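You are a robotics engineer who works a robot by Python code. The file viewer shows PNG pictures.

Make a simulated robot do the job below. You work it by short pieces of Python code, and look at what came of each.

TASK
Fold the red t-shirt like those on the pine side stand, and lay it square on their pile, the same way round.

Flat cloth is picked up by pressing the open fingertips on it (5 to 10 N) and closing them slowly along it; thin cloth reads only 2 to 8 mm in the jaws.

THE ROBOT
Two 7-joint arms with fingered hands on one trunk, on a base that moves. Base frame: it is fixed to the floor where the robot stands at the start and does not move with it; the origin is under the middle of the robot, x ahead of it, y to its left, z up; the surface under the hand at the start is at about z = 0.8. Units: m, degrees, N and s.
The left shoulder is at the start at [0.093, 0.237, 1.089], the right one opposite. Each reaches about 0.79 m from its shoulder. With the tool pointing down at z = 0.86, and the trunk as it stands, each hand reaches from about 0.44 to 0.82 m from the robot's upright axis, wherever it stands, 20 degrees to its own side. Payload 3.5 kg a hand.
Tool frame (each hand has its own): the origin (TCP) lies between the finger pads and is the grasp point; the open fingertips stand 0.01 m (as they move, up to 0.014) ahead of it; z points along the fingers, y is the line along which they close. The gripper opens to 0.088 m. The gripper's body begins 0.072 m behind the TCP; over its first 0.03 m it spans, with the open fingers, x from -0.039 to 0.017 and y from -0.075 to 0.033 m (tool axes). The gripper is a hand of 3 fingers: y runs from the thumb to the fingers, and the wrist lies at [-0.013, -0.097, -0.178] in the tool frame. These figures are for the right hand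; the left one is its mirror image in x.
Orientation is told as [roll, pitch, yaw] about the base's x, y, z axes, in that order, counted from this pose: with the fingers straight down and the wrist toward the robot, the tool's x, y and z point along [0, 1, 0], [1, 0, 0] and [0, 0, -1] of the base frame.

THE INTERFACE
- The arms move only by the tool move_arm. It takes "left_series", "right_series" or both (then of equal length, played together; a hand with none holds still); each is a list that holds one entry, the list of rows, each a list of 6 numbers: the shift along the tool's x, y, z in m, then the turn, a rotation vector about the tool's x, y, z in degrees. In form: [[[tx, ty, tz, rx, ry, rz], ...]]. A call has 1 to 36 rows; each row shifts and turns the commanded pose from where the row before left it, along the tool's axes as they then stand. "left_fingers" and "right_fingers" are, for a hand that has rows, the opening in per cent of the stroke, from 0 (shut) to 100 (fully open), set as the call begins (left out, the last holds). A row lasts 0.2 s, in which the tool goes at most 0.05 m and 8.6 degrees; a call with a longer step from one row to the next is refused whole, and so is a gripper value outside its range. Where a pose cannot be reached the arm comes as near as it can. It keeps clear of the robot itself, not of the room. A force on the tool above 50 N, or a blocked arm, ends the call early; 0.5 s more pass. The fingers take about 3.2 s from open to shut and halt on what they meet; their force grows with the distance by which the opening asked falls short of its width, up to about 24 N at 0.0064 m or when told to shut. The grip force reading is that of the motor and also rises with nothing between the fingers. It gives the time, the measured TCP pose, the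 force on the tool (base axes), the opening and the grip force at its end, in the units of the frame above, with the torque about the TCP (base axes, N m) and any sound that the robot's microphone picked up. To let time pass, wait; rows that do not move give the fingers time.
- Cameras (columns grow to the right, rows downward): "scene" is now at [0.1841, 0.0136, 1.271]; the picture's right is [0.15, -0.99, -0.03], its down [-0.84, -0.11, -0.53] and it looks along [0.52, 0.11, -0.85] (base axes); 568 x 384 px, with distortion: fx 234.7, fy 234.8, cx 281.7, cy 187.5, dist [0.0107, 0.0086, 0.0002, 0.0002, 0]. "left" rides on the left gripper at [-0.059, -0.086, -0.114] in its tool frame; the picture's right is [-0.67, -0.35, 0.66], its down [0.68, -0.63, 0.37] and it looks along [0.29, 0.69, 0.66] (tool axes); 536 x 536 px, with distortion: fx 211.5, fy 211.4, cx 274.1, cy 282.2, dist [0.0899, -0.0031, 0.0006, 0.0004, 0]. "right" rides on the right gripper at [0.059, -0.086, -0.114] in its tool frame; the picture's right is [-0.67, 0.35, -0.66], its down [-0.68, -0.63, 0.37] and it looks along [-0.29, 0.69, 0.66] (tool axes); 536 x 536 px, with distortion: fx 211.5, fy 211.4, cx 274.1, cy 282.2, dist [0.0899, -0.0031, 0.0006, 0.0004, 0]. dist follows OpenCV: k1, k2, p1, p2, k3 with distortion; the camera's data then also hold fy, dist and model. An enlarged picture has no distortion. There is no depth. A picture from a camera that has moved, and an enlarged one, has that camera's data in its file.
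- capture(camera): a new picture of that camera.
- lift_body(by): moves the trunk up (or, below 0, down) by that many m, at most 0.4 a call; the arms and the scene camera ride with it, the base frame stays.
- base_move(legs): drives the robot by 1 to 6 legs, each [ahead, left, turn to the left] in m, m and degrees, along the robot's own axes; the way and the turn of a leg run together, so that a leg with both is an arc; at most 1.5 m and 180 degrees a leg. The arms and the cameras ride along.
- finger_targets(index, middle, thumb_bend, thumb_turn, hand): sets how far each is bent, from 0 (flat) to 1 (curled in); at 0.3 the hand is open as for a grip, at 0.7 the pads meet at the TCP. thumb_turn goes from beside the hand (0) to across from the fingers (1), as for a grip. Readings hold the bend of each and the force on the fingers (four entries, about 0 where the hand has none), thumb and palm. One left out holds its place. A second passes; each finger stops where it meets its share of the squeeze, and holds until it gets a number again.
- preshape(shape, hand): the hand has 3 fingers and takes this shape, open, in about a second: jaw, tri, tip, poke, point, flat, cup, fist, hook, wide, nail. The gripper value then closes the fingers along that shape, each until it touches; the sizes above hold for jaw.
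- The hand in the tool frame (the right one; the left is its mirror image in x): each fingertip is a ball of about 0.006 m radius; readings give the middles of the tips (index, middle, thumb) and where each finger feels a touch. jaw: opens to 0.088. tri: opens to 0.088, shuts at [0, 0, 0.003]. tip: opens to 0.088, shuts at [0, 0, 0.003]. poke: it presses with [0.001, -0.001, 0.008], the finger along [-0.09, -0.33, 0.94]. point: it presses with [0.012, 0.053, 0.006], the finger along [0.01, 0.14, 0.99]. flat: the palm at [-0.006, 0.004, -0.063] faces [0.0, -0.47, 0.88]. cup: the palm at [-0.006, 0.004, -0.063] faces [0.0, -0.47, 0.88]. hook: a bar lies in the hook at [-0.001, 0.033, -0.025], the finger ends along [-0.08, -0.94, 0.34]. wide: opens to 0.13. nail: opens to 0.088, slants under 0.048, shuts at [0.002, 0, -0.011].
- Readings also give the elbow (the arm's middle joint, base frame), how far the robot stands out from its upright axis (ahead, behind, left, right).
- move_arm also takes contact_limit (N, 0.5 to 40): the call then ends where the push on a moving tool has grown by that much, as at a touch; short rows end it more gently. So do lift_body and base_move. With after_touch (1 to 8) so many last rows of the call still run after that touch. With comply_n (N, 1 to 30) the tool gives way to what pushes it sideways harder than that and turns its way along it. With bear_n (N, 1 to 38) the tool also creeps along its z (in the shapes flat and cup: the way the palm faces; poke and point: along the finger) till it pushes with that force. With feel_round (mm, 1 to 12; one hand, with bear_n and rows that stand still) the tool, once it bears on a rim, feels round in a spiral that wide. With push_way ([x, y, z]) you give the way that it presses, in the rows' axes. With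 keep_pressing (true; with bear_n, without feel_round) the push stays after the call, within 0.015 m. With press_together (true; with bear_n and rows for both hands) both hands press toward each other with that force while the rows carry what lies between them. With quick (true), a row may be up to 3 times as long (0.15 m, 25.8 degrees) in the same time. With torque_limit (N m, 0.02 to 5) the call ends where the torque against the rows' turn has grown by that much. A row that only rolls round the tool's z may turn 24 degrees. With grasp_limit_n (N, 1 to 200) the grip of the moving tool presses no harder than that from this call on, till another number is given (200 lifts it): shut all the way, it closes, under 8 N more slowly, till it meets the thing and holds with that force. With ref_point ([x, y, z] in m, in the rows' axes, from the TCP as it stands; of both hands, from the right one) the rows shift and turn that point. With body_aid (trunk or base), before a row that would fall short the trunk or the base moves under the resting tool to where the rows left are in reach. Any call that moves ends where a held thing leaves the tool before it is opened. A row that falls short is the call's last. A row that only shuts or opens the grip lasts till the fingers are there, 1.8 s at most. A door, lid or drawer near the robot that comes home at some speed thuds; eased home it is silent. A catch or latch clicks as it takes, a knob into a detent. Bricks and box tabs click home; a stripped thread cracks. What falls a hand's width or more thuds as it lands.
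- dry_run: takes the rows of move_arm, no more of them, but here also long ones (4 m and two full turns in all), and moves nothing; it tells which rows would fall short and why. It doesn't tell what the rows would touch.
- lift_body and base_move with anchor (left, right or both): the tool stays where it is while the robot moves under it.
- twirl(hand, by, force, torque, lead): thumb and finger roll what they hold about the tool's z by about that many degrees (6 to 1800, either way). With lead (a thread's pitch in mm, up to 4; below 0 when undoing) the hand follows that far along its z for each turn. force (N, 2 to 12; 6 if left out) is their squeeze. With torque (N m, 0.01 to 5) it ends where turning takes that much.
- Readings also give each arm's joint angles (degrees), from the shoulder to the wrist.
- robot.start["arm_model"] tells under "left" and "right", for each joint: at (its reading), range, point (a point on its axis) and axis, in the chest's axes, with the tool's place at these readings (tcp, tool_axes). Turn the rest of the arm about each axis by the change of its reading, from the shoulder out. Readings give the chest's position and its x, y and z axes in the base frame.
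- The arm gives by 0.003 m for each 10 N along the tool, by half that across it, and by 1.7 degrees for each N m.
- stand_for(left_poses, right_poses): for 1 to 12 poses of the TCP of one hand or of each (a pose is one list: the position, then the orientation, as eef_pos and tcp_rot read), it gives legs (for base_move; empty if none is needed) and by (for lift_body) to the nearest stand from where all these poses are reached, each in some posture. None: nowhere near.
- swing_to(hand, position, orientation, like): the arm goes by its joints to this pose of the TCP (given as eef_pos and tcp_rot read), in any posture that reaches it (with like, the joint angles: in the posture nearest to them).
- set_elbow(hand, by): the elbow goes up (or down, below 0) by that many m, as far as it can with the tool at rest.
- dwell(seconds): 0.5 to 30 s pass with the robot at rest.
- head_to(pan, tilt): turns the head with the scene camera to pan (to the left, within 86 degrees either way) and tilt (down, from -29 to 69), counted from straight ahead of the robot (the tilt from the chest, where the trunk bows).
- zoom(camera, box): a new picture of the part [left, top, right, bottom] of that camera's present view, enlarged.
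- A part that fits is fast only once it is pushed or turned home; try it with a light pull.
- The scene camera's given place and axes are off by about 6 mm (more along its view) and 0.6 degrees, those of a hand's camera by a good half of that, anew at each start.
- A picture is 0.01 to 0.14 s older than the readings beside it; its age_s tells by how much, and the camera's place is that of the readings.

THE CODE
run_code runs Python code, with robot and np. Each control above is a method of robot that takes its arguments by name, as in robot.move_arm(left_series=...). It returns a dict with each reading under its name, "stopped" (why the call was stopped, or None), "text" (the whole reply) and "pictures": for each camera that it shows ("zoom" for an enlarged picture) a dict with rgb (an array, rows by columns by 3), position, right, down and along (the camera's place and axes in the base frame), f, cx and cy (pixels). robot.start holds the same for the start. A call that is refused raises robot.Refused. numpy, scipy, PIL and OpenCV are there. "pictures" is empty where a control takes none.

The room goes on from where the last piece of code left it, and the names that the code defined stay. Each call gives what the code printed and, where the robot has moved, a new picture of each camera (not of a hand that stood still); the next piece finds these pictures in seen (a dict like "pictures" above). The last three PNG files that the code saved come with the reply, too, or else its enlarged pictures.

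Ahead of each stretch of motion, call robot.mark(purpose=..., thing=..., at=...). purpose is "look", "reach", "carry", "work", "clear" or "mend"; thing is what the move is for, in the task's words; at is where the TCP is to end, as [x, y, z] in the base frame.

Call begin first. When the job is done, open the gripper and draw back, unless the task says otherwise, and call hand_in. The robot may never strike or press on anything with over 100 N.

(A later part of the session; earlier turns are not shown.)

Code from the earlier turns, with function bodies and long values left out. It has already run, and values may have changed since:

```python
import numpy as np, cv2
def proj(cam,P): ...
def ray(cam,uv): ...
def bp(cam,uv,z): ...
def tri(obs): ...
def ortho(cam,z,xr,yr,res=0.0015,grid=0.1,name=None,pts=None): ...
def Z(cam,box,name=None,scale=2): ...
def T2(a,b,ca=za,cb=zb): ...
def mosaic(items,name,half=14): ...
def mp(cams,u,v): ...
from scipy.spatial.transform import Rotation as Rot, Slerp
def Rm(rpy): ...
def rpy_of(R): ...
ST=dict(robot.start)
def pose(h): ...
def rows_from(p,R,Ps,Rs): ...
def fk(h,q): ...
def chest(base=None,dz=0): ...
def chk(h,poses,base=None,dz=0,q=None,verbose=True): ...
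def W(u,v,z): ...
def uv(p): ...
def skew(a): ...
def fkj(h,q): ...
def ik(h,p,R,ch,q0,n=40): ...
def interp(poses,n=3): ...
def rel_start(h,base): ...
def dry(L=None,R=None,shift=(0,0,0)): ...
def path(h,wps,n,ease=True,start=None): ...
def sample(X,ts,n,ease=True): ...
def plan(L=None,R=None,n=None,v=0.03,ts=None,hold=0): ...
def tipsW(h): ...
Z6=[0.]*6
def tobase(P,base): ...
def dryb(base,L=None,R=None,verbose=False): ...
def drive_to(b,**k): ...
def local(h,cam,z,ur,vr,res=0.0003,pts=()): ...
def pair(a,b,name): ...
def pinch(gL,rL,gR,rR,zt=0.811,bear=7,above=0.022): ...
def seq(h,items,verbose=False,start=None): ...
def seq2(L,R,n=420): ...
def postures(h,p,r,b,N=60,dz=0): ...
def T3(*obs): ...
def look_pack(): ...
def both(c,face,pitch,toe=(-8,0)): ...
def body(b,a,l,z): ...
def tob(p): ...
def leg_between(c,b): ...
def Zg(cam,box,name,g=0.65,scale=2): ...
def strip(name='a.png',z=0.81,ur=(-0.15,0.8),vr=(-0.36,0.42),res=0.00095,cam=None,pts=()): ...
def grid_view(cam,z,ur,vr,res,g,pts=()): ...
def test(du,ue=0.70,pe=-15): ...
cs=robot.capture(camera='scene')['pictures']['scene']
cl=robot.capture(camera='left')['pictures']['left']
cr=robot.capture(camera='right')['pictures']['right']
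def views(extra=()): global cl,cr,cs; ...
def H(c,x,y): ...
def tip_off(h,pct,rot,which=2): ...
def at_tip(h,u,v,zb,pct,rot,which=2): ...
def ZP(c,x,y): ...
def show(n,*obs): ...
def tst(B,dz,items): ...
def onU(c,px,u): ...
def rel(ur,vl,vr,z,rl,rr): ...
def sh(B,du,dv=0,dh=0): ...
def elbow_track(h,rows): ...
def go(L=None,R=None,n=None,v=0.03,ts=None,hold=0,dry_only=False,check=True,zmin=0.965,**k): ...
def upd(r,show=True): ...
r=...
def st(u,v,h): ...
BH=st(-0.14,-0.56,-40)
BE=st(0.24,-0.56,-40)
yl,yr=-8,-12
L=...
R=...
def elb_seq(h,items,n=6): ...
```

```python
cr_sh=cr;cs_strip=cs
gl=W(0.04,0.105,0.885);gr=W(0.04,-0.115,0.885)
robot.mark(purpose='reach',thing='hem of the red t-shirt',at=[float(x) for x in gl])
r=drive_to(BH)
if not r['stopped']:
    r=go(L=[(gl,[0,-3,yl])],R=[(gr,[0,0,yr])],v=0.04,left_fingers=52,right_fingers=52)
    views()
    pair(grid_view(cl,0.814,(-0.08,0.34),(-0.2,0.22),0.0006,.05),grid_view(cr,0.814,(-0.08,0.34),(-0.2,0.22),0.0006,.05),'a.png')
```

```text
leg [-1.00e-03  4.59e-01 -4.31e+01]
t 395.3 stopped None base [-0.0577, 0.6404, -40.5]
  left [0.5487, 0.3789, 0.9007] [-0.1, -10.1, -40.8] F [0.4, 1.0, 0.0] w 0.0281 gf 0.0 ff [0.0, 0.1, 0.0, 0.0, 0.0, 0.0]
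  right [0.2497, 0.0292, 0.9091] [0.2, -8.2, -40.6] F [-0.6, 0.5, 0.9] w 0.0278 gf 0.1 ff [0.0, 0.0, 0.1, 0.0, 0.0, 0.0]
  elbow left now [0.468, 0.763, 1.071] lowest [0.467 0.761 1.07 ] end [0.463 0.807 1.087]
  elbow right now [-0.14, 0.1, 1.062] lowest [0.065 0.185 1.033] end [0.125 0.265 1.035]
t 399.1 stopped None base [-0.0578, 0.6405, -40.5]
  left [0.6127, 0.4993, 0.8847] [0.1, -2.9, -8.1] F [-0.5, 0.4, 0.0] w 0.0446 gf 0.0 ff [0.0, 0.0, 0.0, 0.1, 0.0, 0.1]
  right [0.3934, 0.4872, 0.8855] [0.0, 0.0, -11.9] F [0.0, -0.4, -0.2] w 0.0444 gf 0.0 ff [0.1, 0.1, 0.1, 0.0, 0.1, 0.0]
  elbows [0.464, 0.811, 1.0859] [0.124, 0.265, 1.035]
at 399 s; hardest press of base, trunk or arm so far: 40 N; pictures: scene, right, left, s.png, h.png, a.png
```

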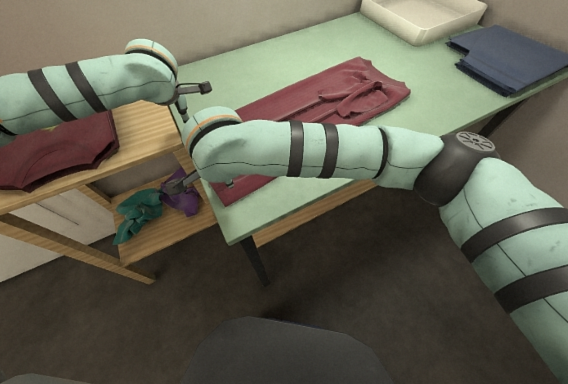

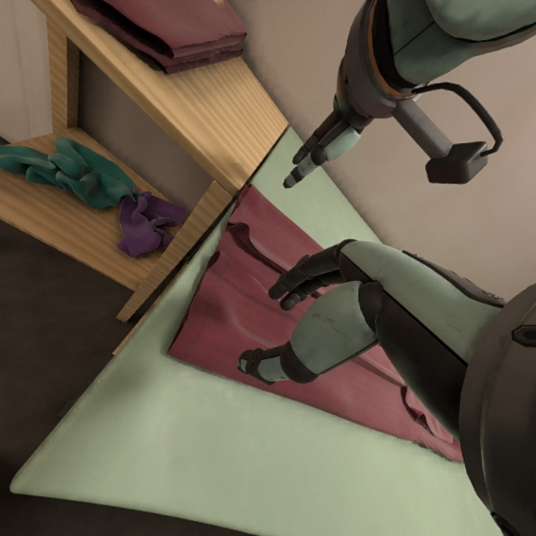

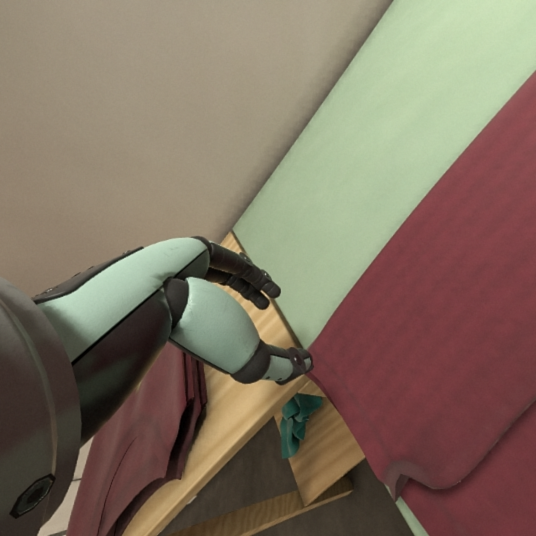

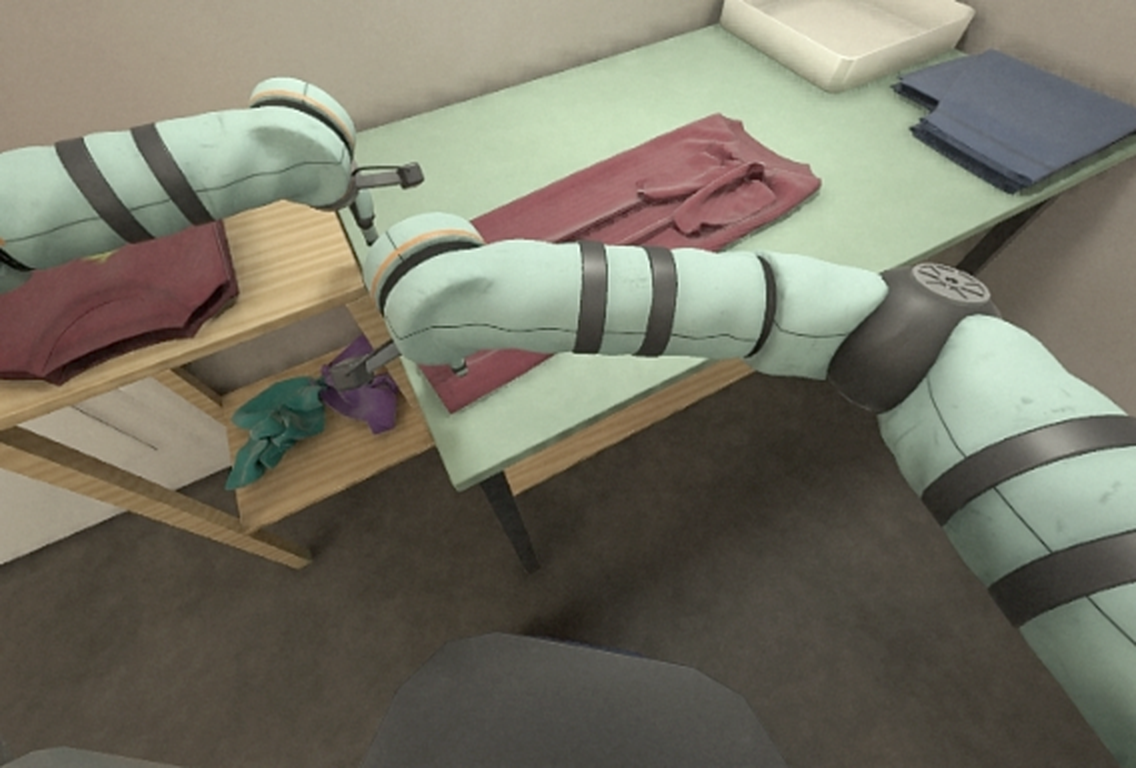

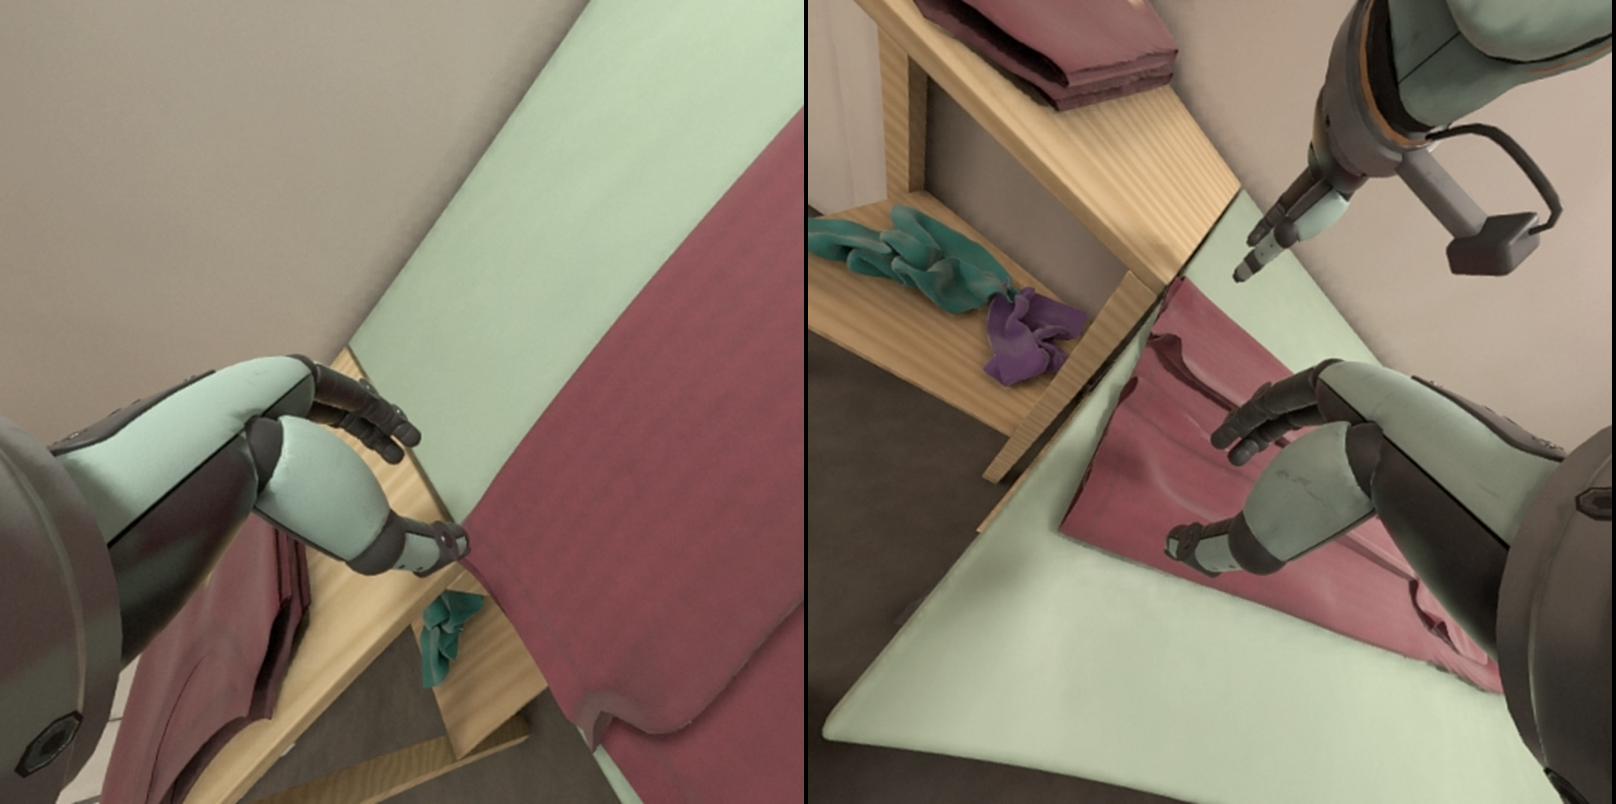

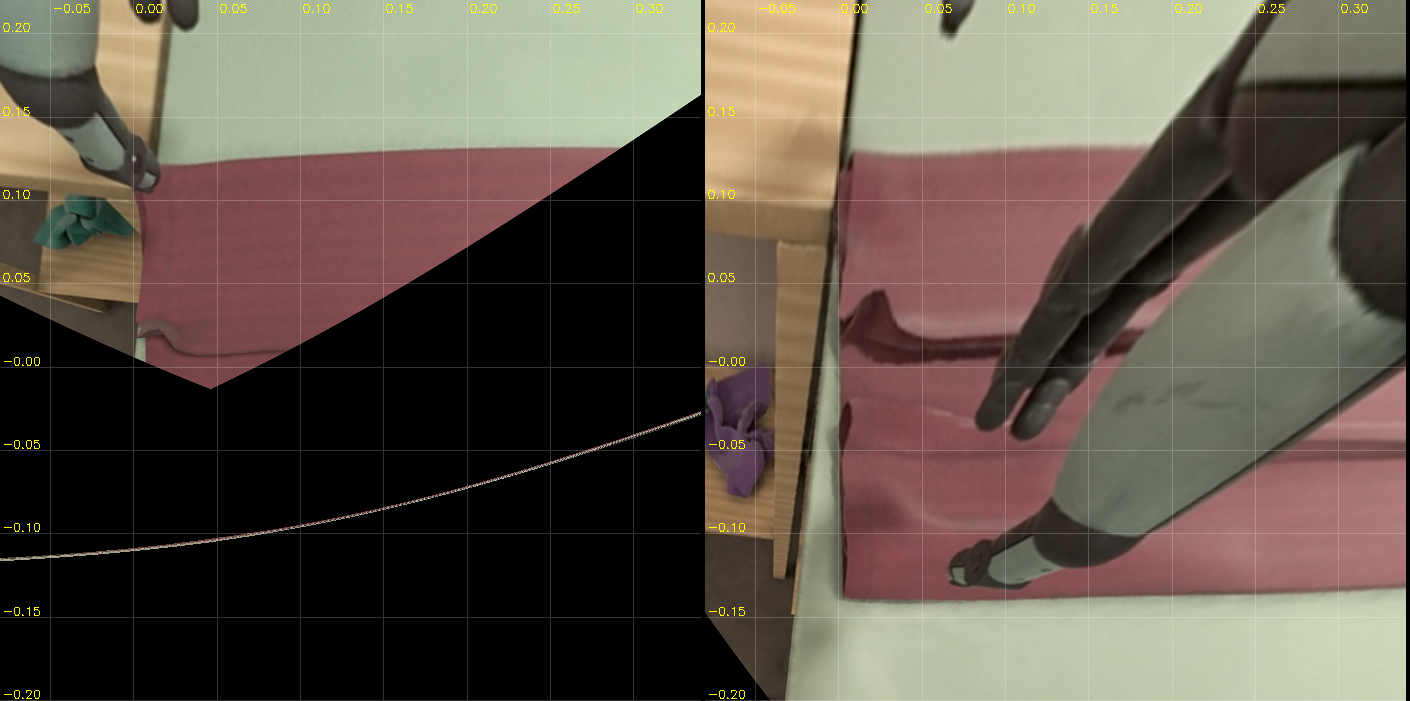

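```python
rl=[0,0,-2];rr=[0,0,-6]
gl=W(0.031,0.105,0.8125);gr=W(0.029,-0.120,0.8125)
robot.mark(purpose='reach',thing='hem of the red t-shirt',at=[float(x) for x in gl])
r=go(L=[(gl+[0,0,0.03],rl),(gl,rl)],R=[(gr+[0,0,0.03],rr),(gr,rr)],v=0.014)
if r:
    for h in ('left','right'): print(h,[(uv(t).tolist(),round(float(t[2])-0.006,4)) for t in tipsW(h)])
    r=upd(robot.move_arm(left_series=[[Z6]],right_series=[[Z6]],left_fingers=0,right_fingers=0))
    if min(ST['right_grip_force'],ST['left_grip_force'])>15:
        robot.mark(purpose='work',thing='hem of the red t-shirt',at=[float(x) for x in W(0.63,0.105,0.85)])
        r=go(L=[(W(0.04,0.106,0.86),[0,-2,-3]),(W(0.09,0.107,0.93),[0,-4,-6]),(W(0.16,0.108,0.975),[0,-5,-9])],R=[(W(0.038,-0.120,0.86),[0,0,-7]),(W(0.088,-0.119,0.93),[0,0,-10]),(W(0.158,-0.118,0.975),[0,0,-13])],v=0.02)
    views()
```

```text
elbow left now [0.464, 0.811, 1.0859] lowest [0.464 0.799 1.05 ] end [0.464 0.799 1.05 ]
  elbow right now [0.124, 0.265, 1.035] lowest [0.112 0.269 0.989] end [0.112 0.269 0.989]
t 401.0 stopped None base [-0.0577, 0.6405, -40.5]
  left [0.6124, 0.5063, 0.8134] [-0.1, 0.0, -1.9] F [0.1, 0.9, 2.7] w 0.0449 gf 0.0 ff [0.1, 0.0, 0.0, 0.0, 0.0, 0.0]
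  right [0.387, 0.4968, 0.8131] [-0.2, 0.0, -6.1] F [0.1, -0.2, 3.6] w 0.0451 gf 0.1 ff [0.0, 0.1, 0.0, 0.0, 0.0, 0.1]
  elbows [0.463, 0.8, 1.056] [0.111, 0.268, 0.99]
left [([0.038, 0.134], 0.804), ([0.025, 0.135], 0.8047), ([0.029, 0.076], 0.8056)]
right [([0.029, -0.09], 0.804), ([0.042, -0.093], 0.804), ([0.025, -0.148], 0.8053)]
t 403.9 stopped None base [-0.0578, 0.6405, -40.5]
  left [0.6121, 0.5059, 0.8142] [-0.1, 0.0, -1.9] F [-1.3, -0.2, 3.6] w 0.0 gf 23.8 ff [0.0, 0.0, 0.0, 0.0, 0.0, 0.0]
  right [0.3865, 0.4964, 0.8131] [-0.1, 0.2, -6.1] F [-0.9, 0.7, 1.6] w 0.0 gf 23.8 ff [0.0, 0.0, 0.0, 0.1, 0.1, 0.1]
  elbow left now [0.463, 0.8, 1.056] lowest [0.464 0.799 1.058] end [0.461 0.689 1.109]
  elbow right now [0.111, 0.268, 0.99] lowest [0.112 0.267 0.995] end [0.086 0.199 1.079]
t 407.1 stopped None base [-0.0578, 0.6405, -40.5]
  left [0.6219, 0.3788, 0.9734] [-0.2, -5.2, -9.0] F [0.1, 0.7, -0.3] w 0.0 gf 23.9 ff [0.0, 0.0, 0.0, 0.0, 0.1, 0.0]
  right [0.3964, 0.3685, 0.9744] [0.1, 0.0, -13.0] F [-0.1, -0.3, 0.7] w 0.0 gf 24.2 ff [0.0, 0.0, 0.0, 0.0, 0.0, 0.1]
  elbows [0.462, 0.693, 1.108] [0.085, 0.197, 1.085]
at 407 s; hardest press of base, trunk or arm so far: 40 N; pictures: scene, right, left, s.png, h.png
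```

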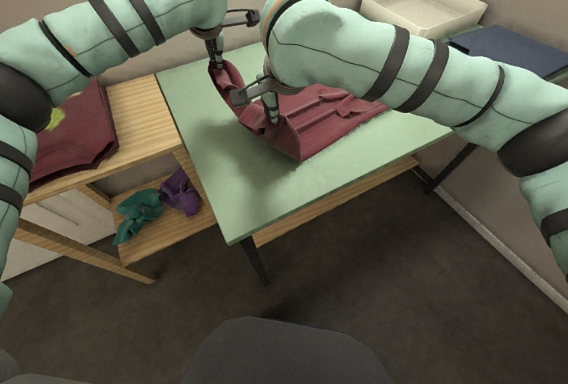

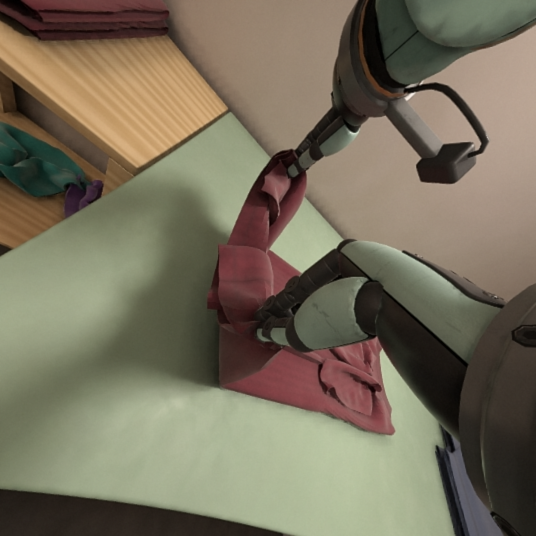

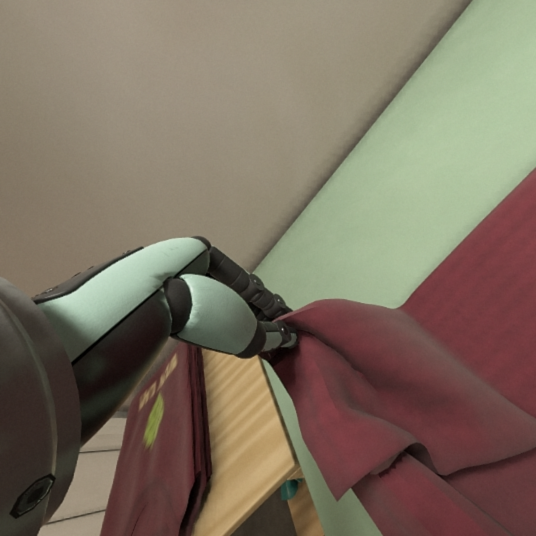

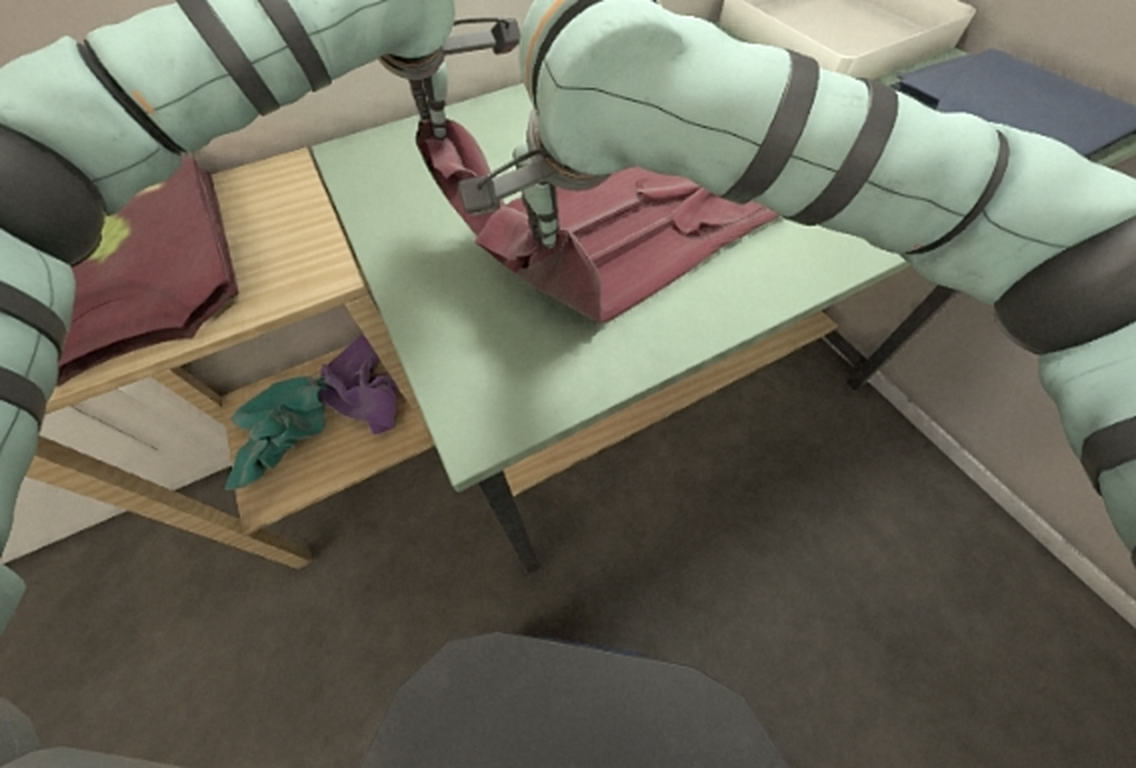

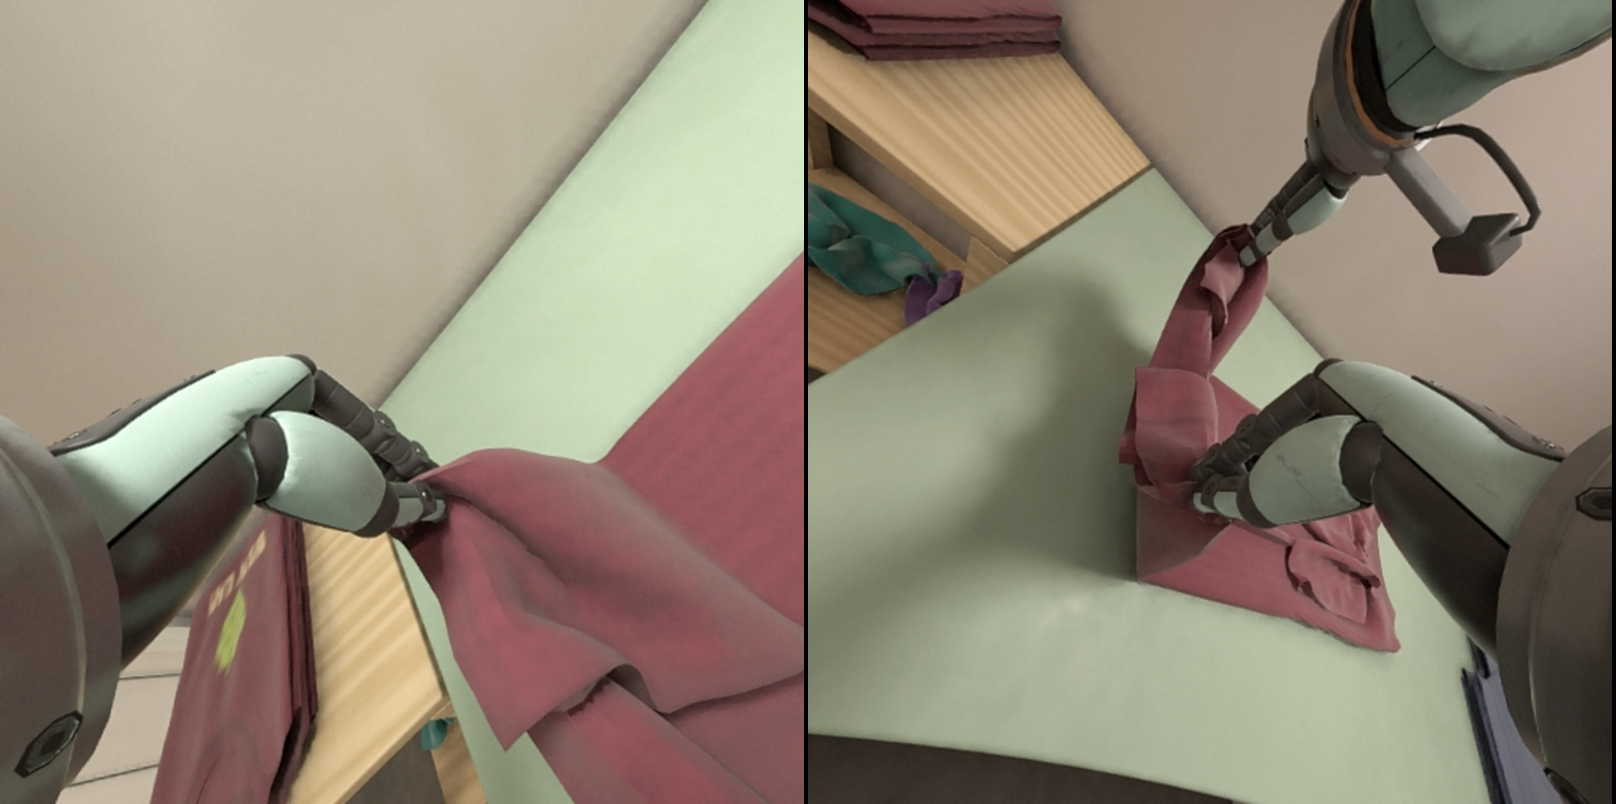

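```python
r=go(L=[(W(0.175,0.120,0.985),[0,-5,-9])],R=[(W(0.173,-0.131,0.985),[0,0,-13])],v=0.012)
views()
za=Zg('right',[170,120,370,400],'z1.png',g=0.55,scale=2)
```

```text
elbow left now [0.462, 0.693, 1.108] lowest [0.461 0.684 1.107] end [0.457 0.67  1.11 ]
  elbow right now [0.085, 0.197, 1.085] lowest [0.083 0.193 1.084] end [0.074 0.184 1.087]
t 408.4 stopped None base [-0.0578, 0.6405, -40.5]
  left [0.6346, 0.3627, 0.9849] [0.0, -4.6, -9.0] F [-1.8, 1.2, -1.2] w 0.0 gf 24.1 ff [0.0, 0.0, 0.0, 0.0, 0.0, 0.0]
  right [0.3832, 0.3526, 0.985] [0.1, 0.0, -13.0] F [1.4, 0.5, 0.4] w 0.0 gf 24.3 ff [0.0, 0.0, 0.0, 0.0, 0.1, 0.0]
  elbows [0.456, 0.671, 1.113] [0.072, 0.183, 1.09]
at 410 s; hardest press of base, trunk or arm so far: 40 N; pictures: scene, right, left, s.png, h.png, z1.png
```

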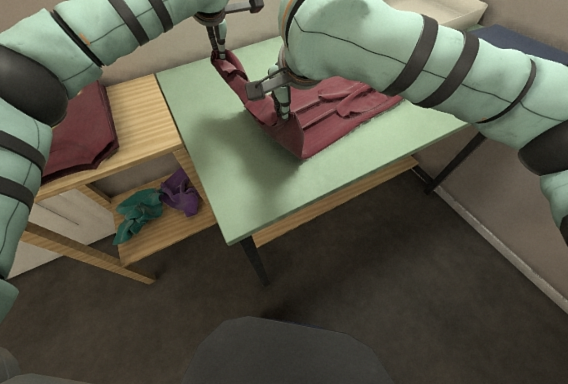

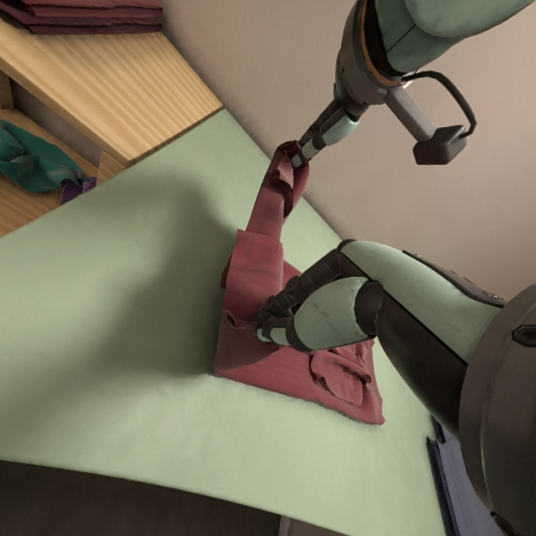

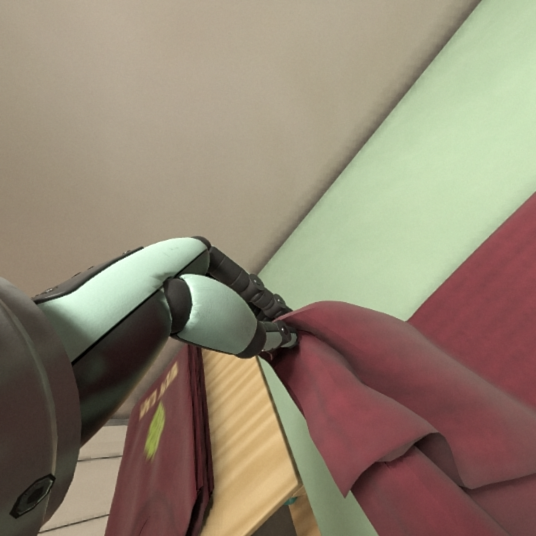

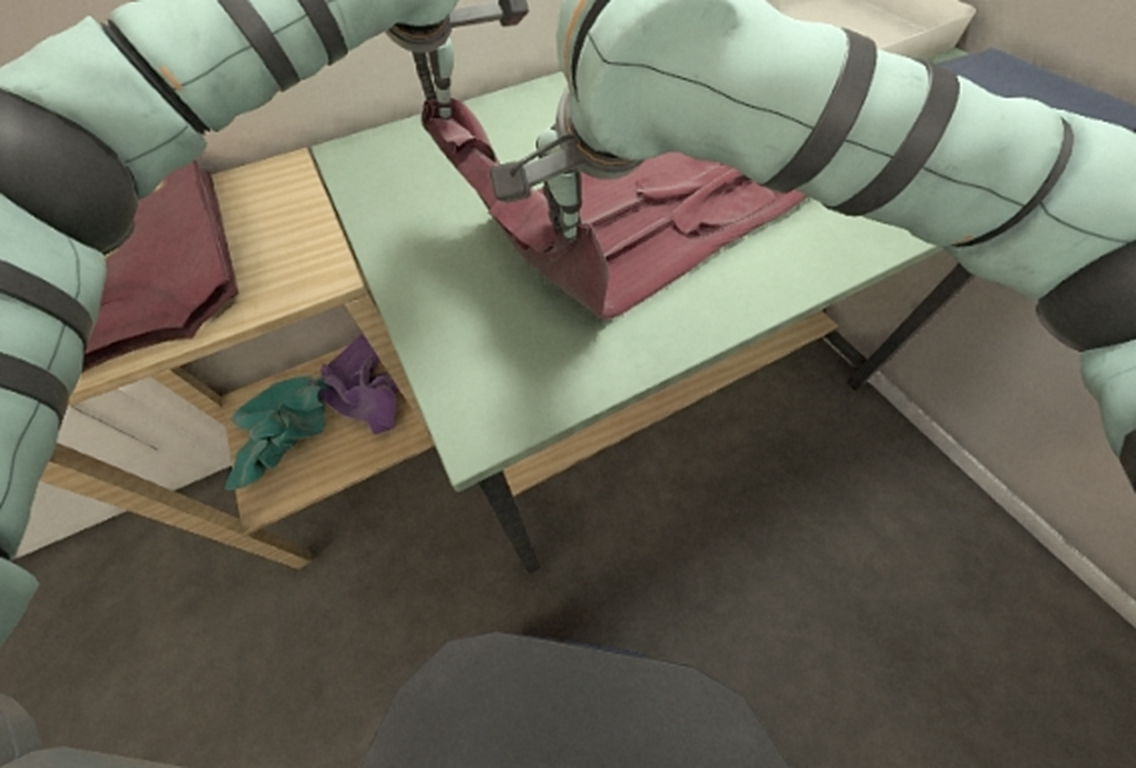

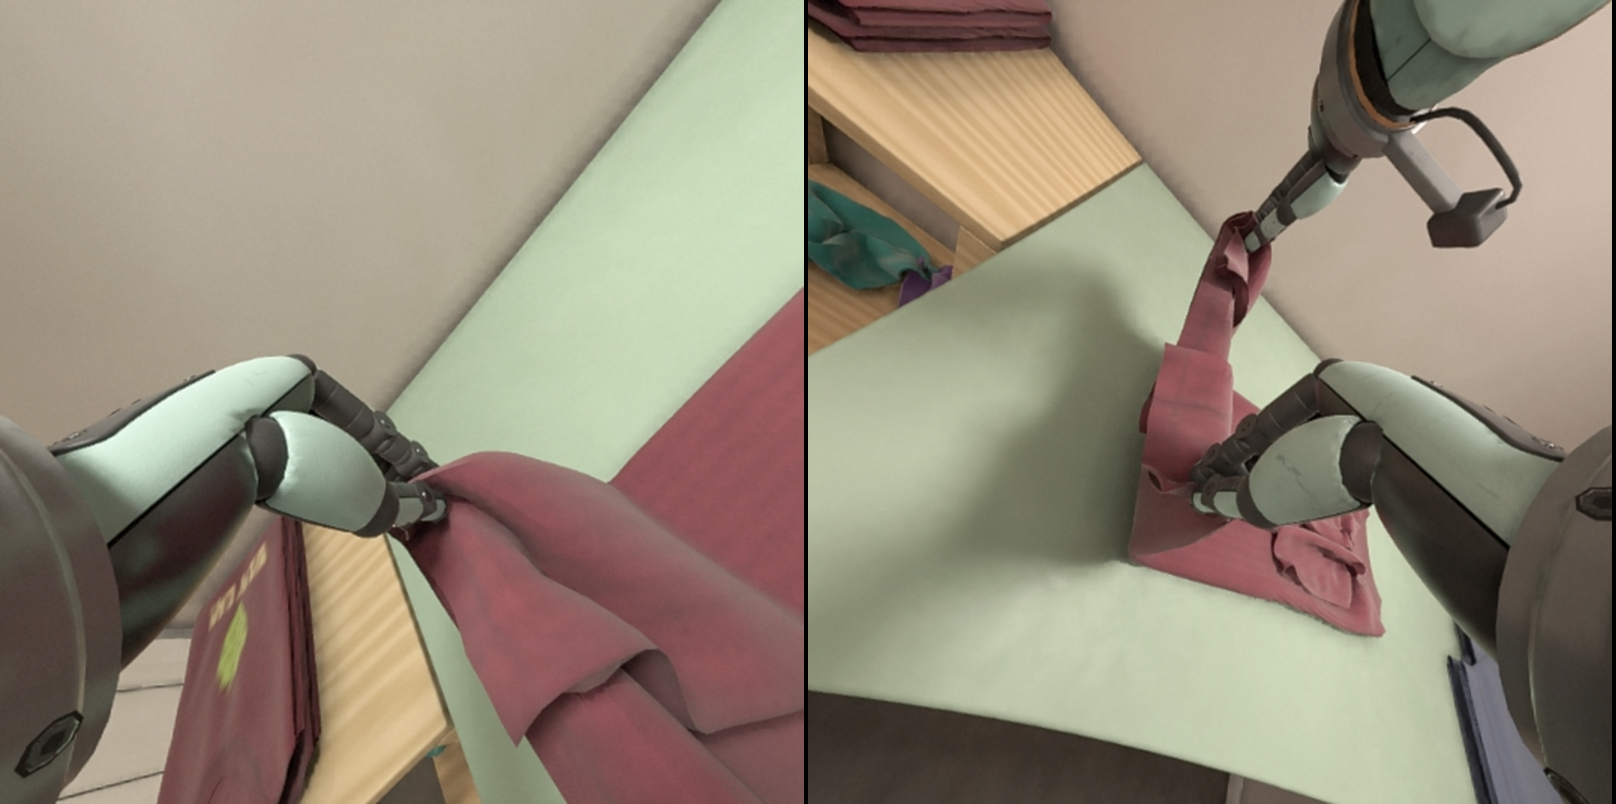

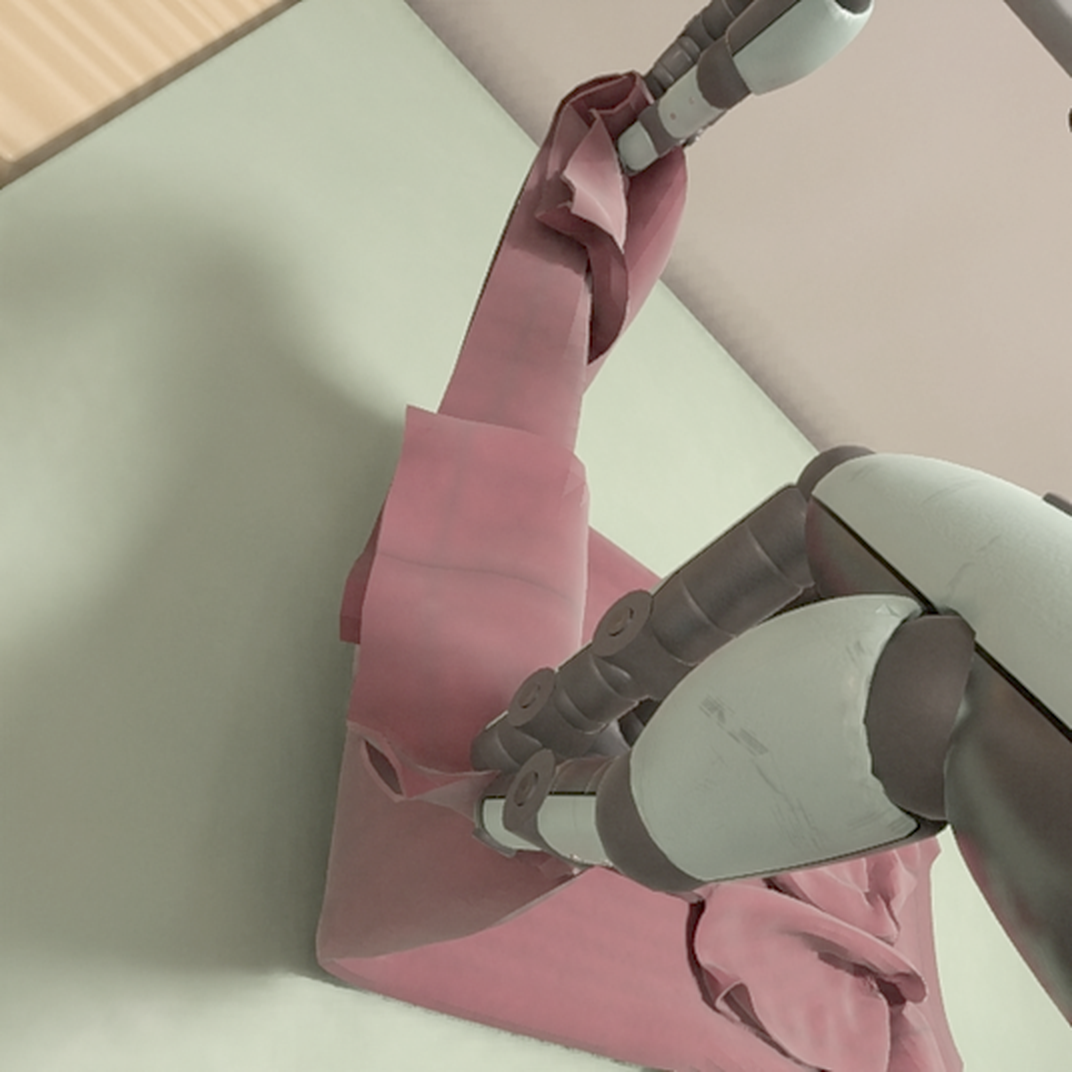

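```python
B=list(ST['robot x, y, heading']);print(uv(B))
robot.mark(purpose='work',thing='hem of the red t-shirt',at=[float(x) for x in W(0.617,0.115,0.85)])
r=drive_to(sh(B,0.37,0.0))
print(uv(pose('left')[0]),uv(pose('right')[0]),uv(ST['robot x, y, heading']))
views()
pair(grid_view(cl,0.812,(0.3,0.76),(-0.2,0.22),0.0006,.05),grid_view(cr,0.812,(0.3,0.76),(-0.2,0.22),0.0006,.05),'a.png')
```

```text
[-0.138 -0.557]
leg [ 0.255 -0.268  0.   ]
t 412.5 stopped None base [-0.0394, 0.2801, -40.4]
  left [0.6537, -0.0009, 0.9851] [0.1, -4.9, -9.0] F [-2.0, 0.9, 0.7] w 0.0 gf 24.1 ff [0.1, 0.0, 0.0, 0.0, 0.0, 0.0]
  right [0.4025, -0.0122, 0.9848] [0.1, 0.0, -12.9] F [0.1, -0.6, -1.2] w 0.0 gf 24.2 ff [0.0, 0.1, 0.0, 0.1, 0.0, 0.0]
[0.54 0.12] [ 0.538 -0.131] [ 0.223 -0.557]
at 412 s; hardest press of base, trunk or arm so far: 40 N; pictures: scene, right, left, s.png, h.png, a.png
```

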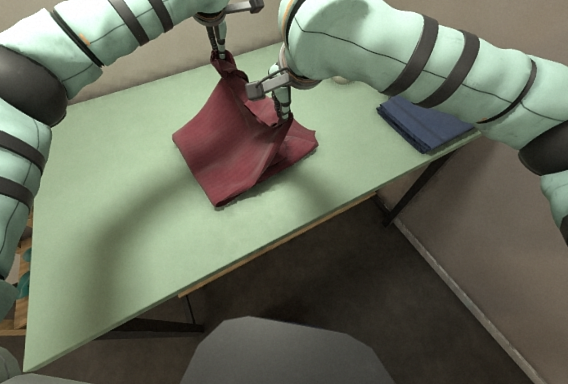

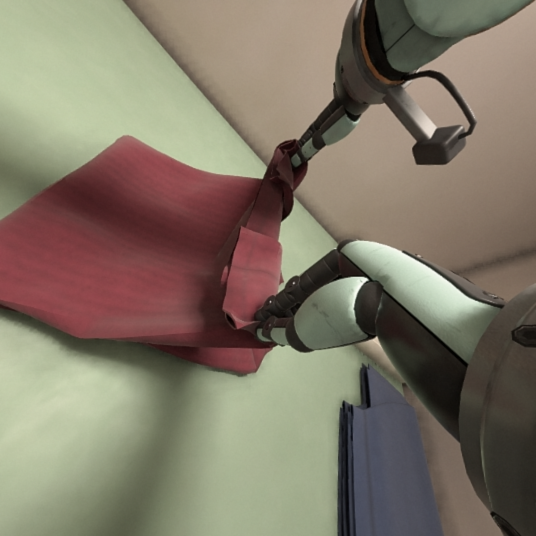

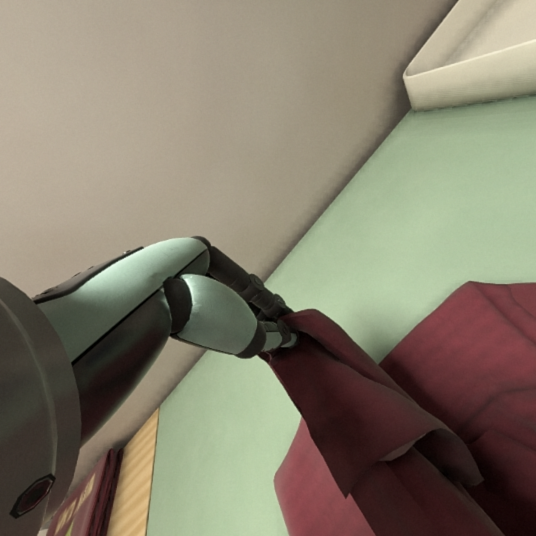

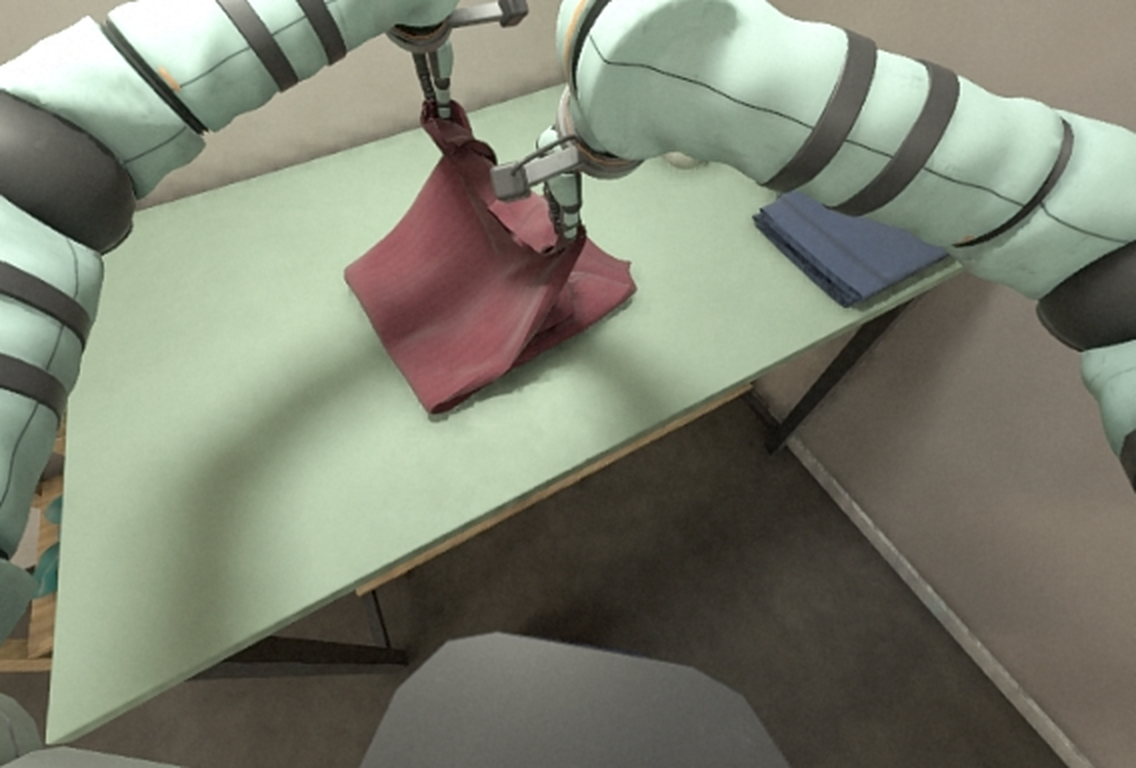

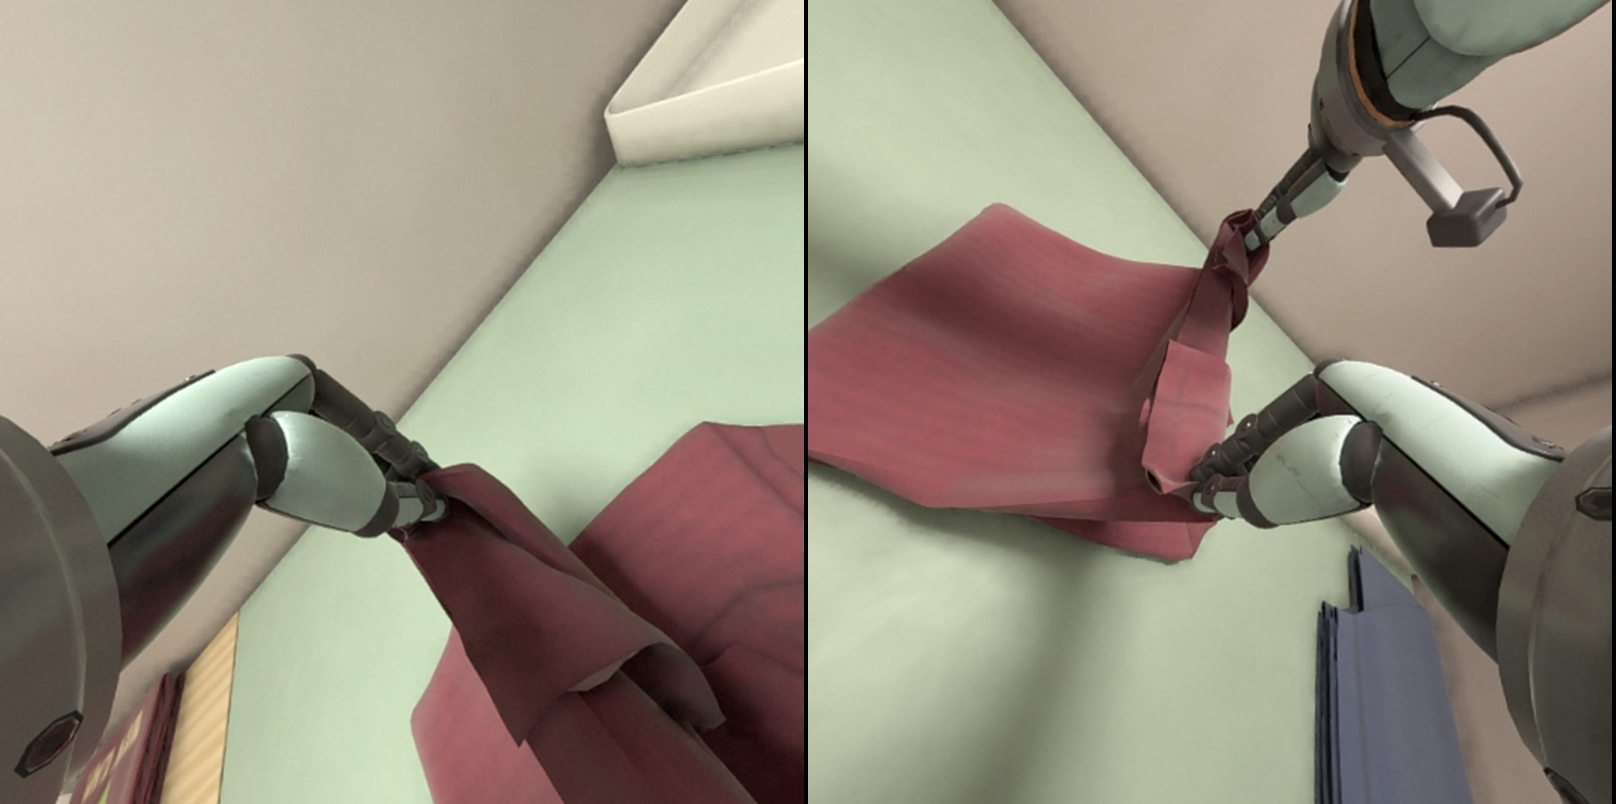

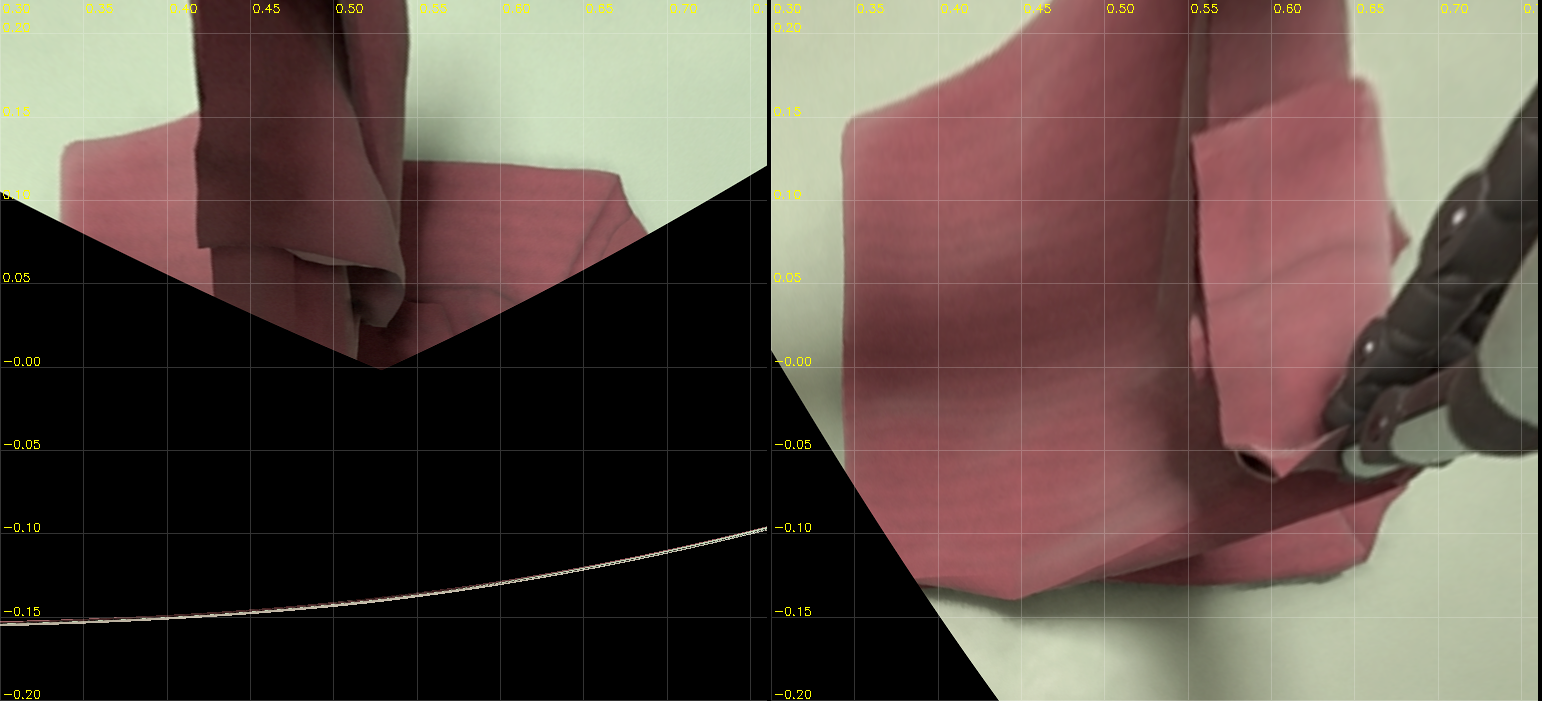

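```python
import time,inspect
views()
print(pose('left'),pose('right'))
```

```text
(array([ 6.537e-01, -9.000e-04,  9.851e-01]), array([[ 0.15628698,  0.98407863,  0.0846382 ],
       [ 0.98771016, -0.15586274, -0.01163829],
       [ 0.00173895,  0.08541692, -0.99634378]])) (array([ 0.4025, -0.0122,  0.9848]), array([[ 2.23249776e-01,  9.74761194e-01,  3.89644760e-04],
       [ 9.74759710e-01, -2.23250116e-01,  1.70127836e-03],
       [ 1.74532837e-03, -2.71050543e-20, -9.99998477e-01]]))
at 415 s; hardest press of base, trunk or arm so far: 40 N; pictures: s.png, h.png
```

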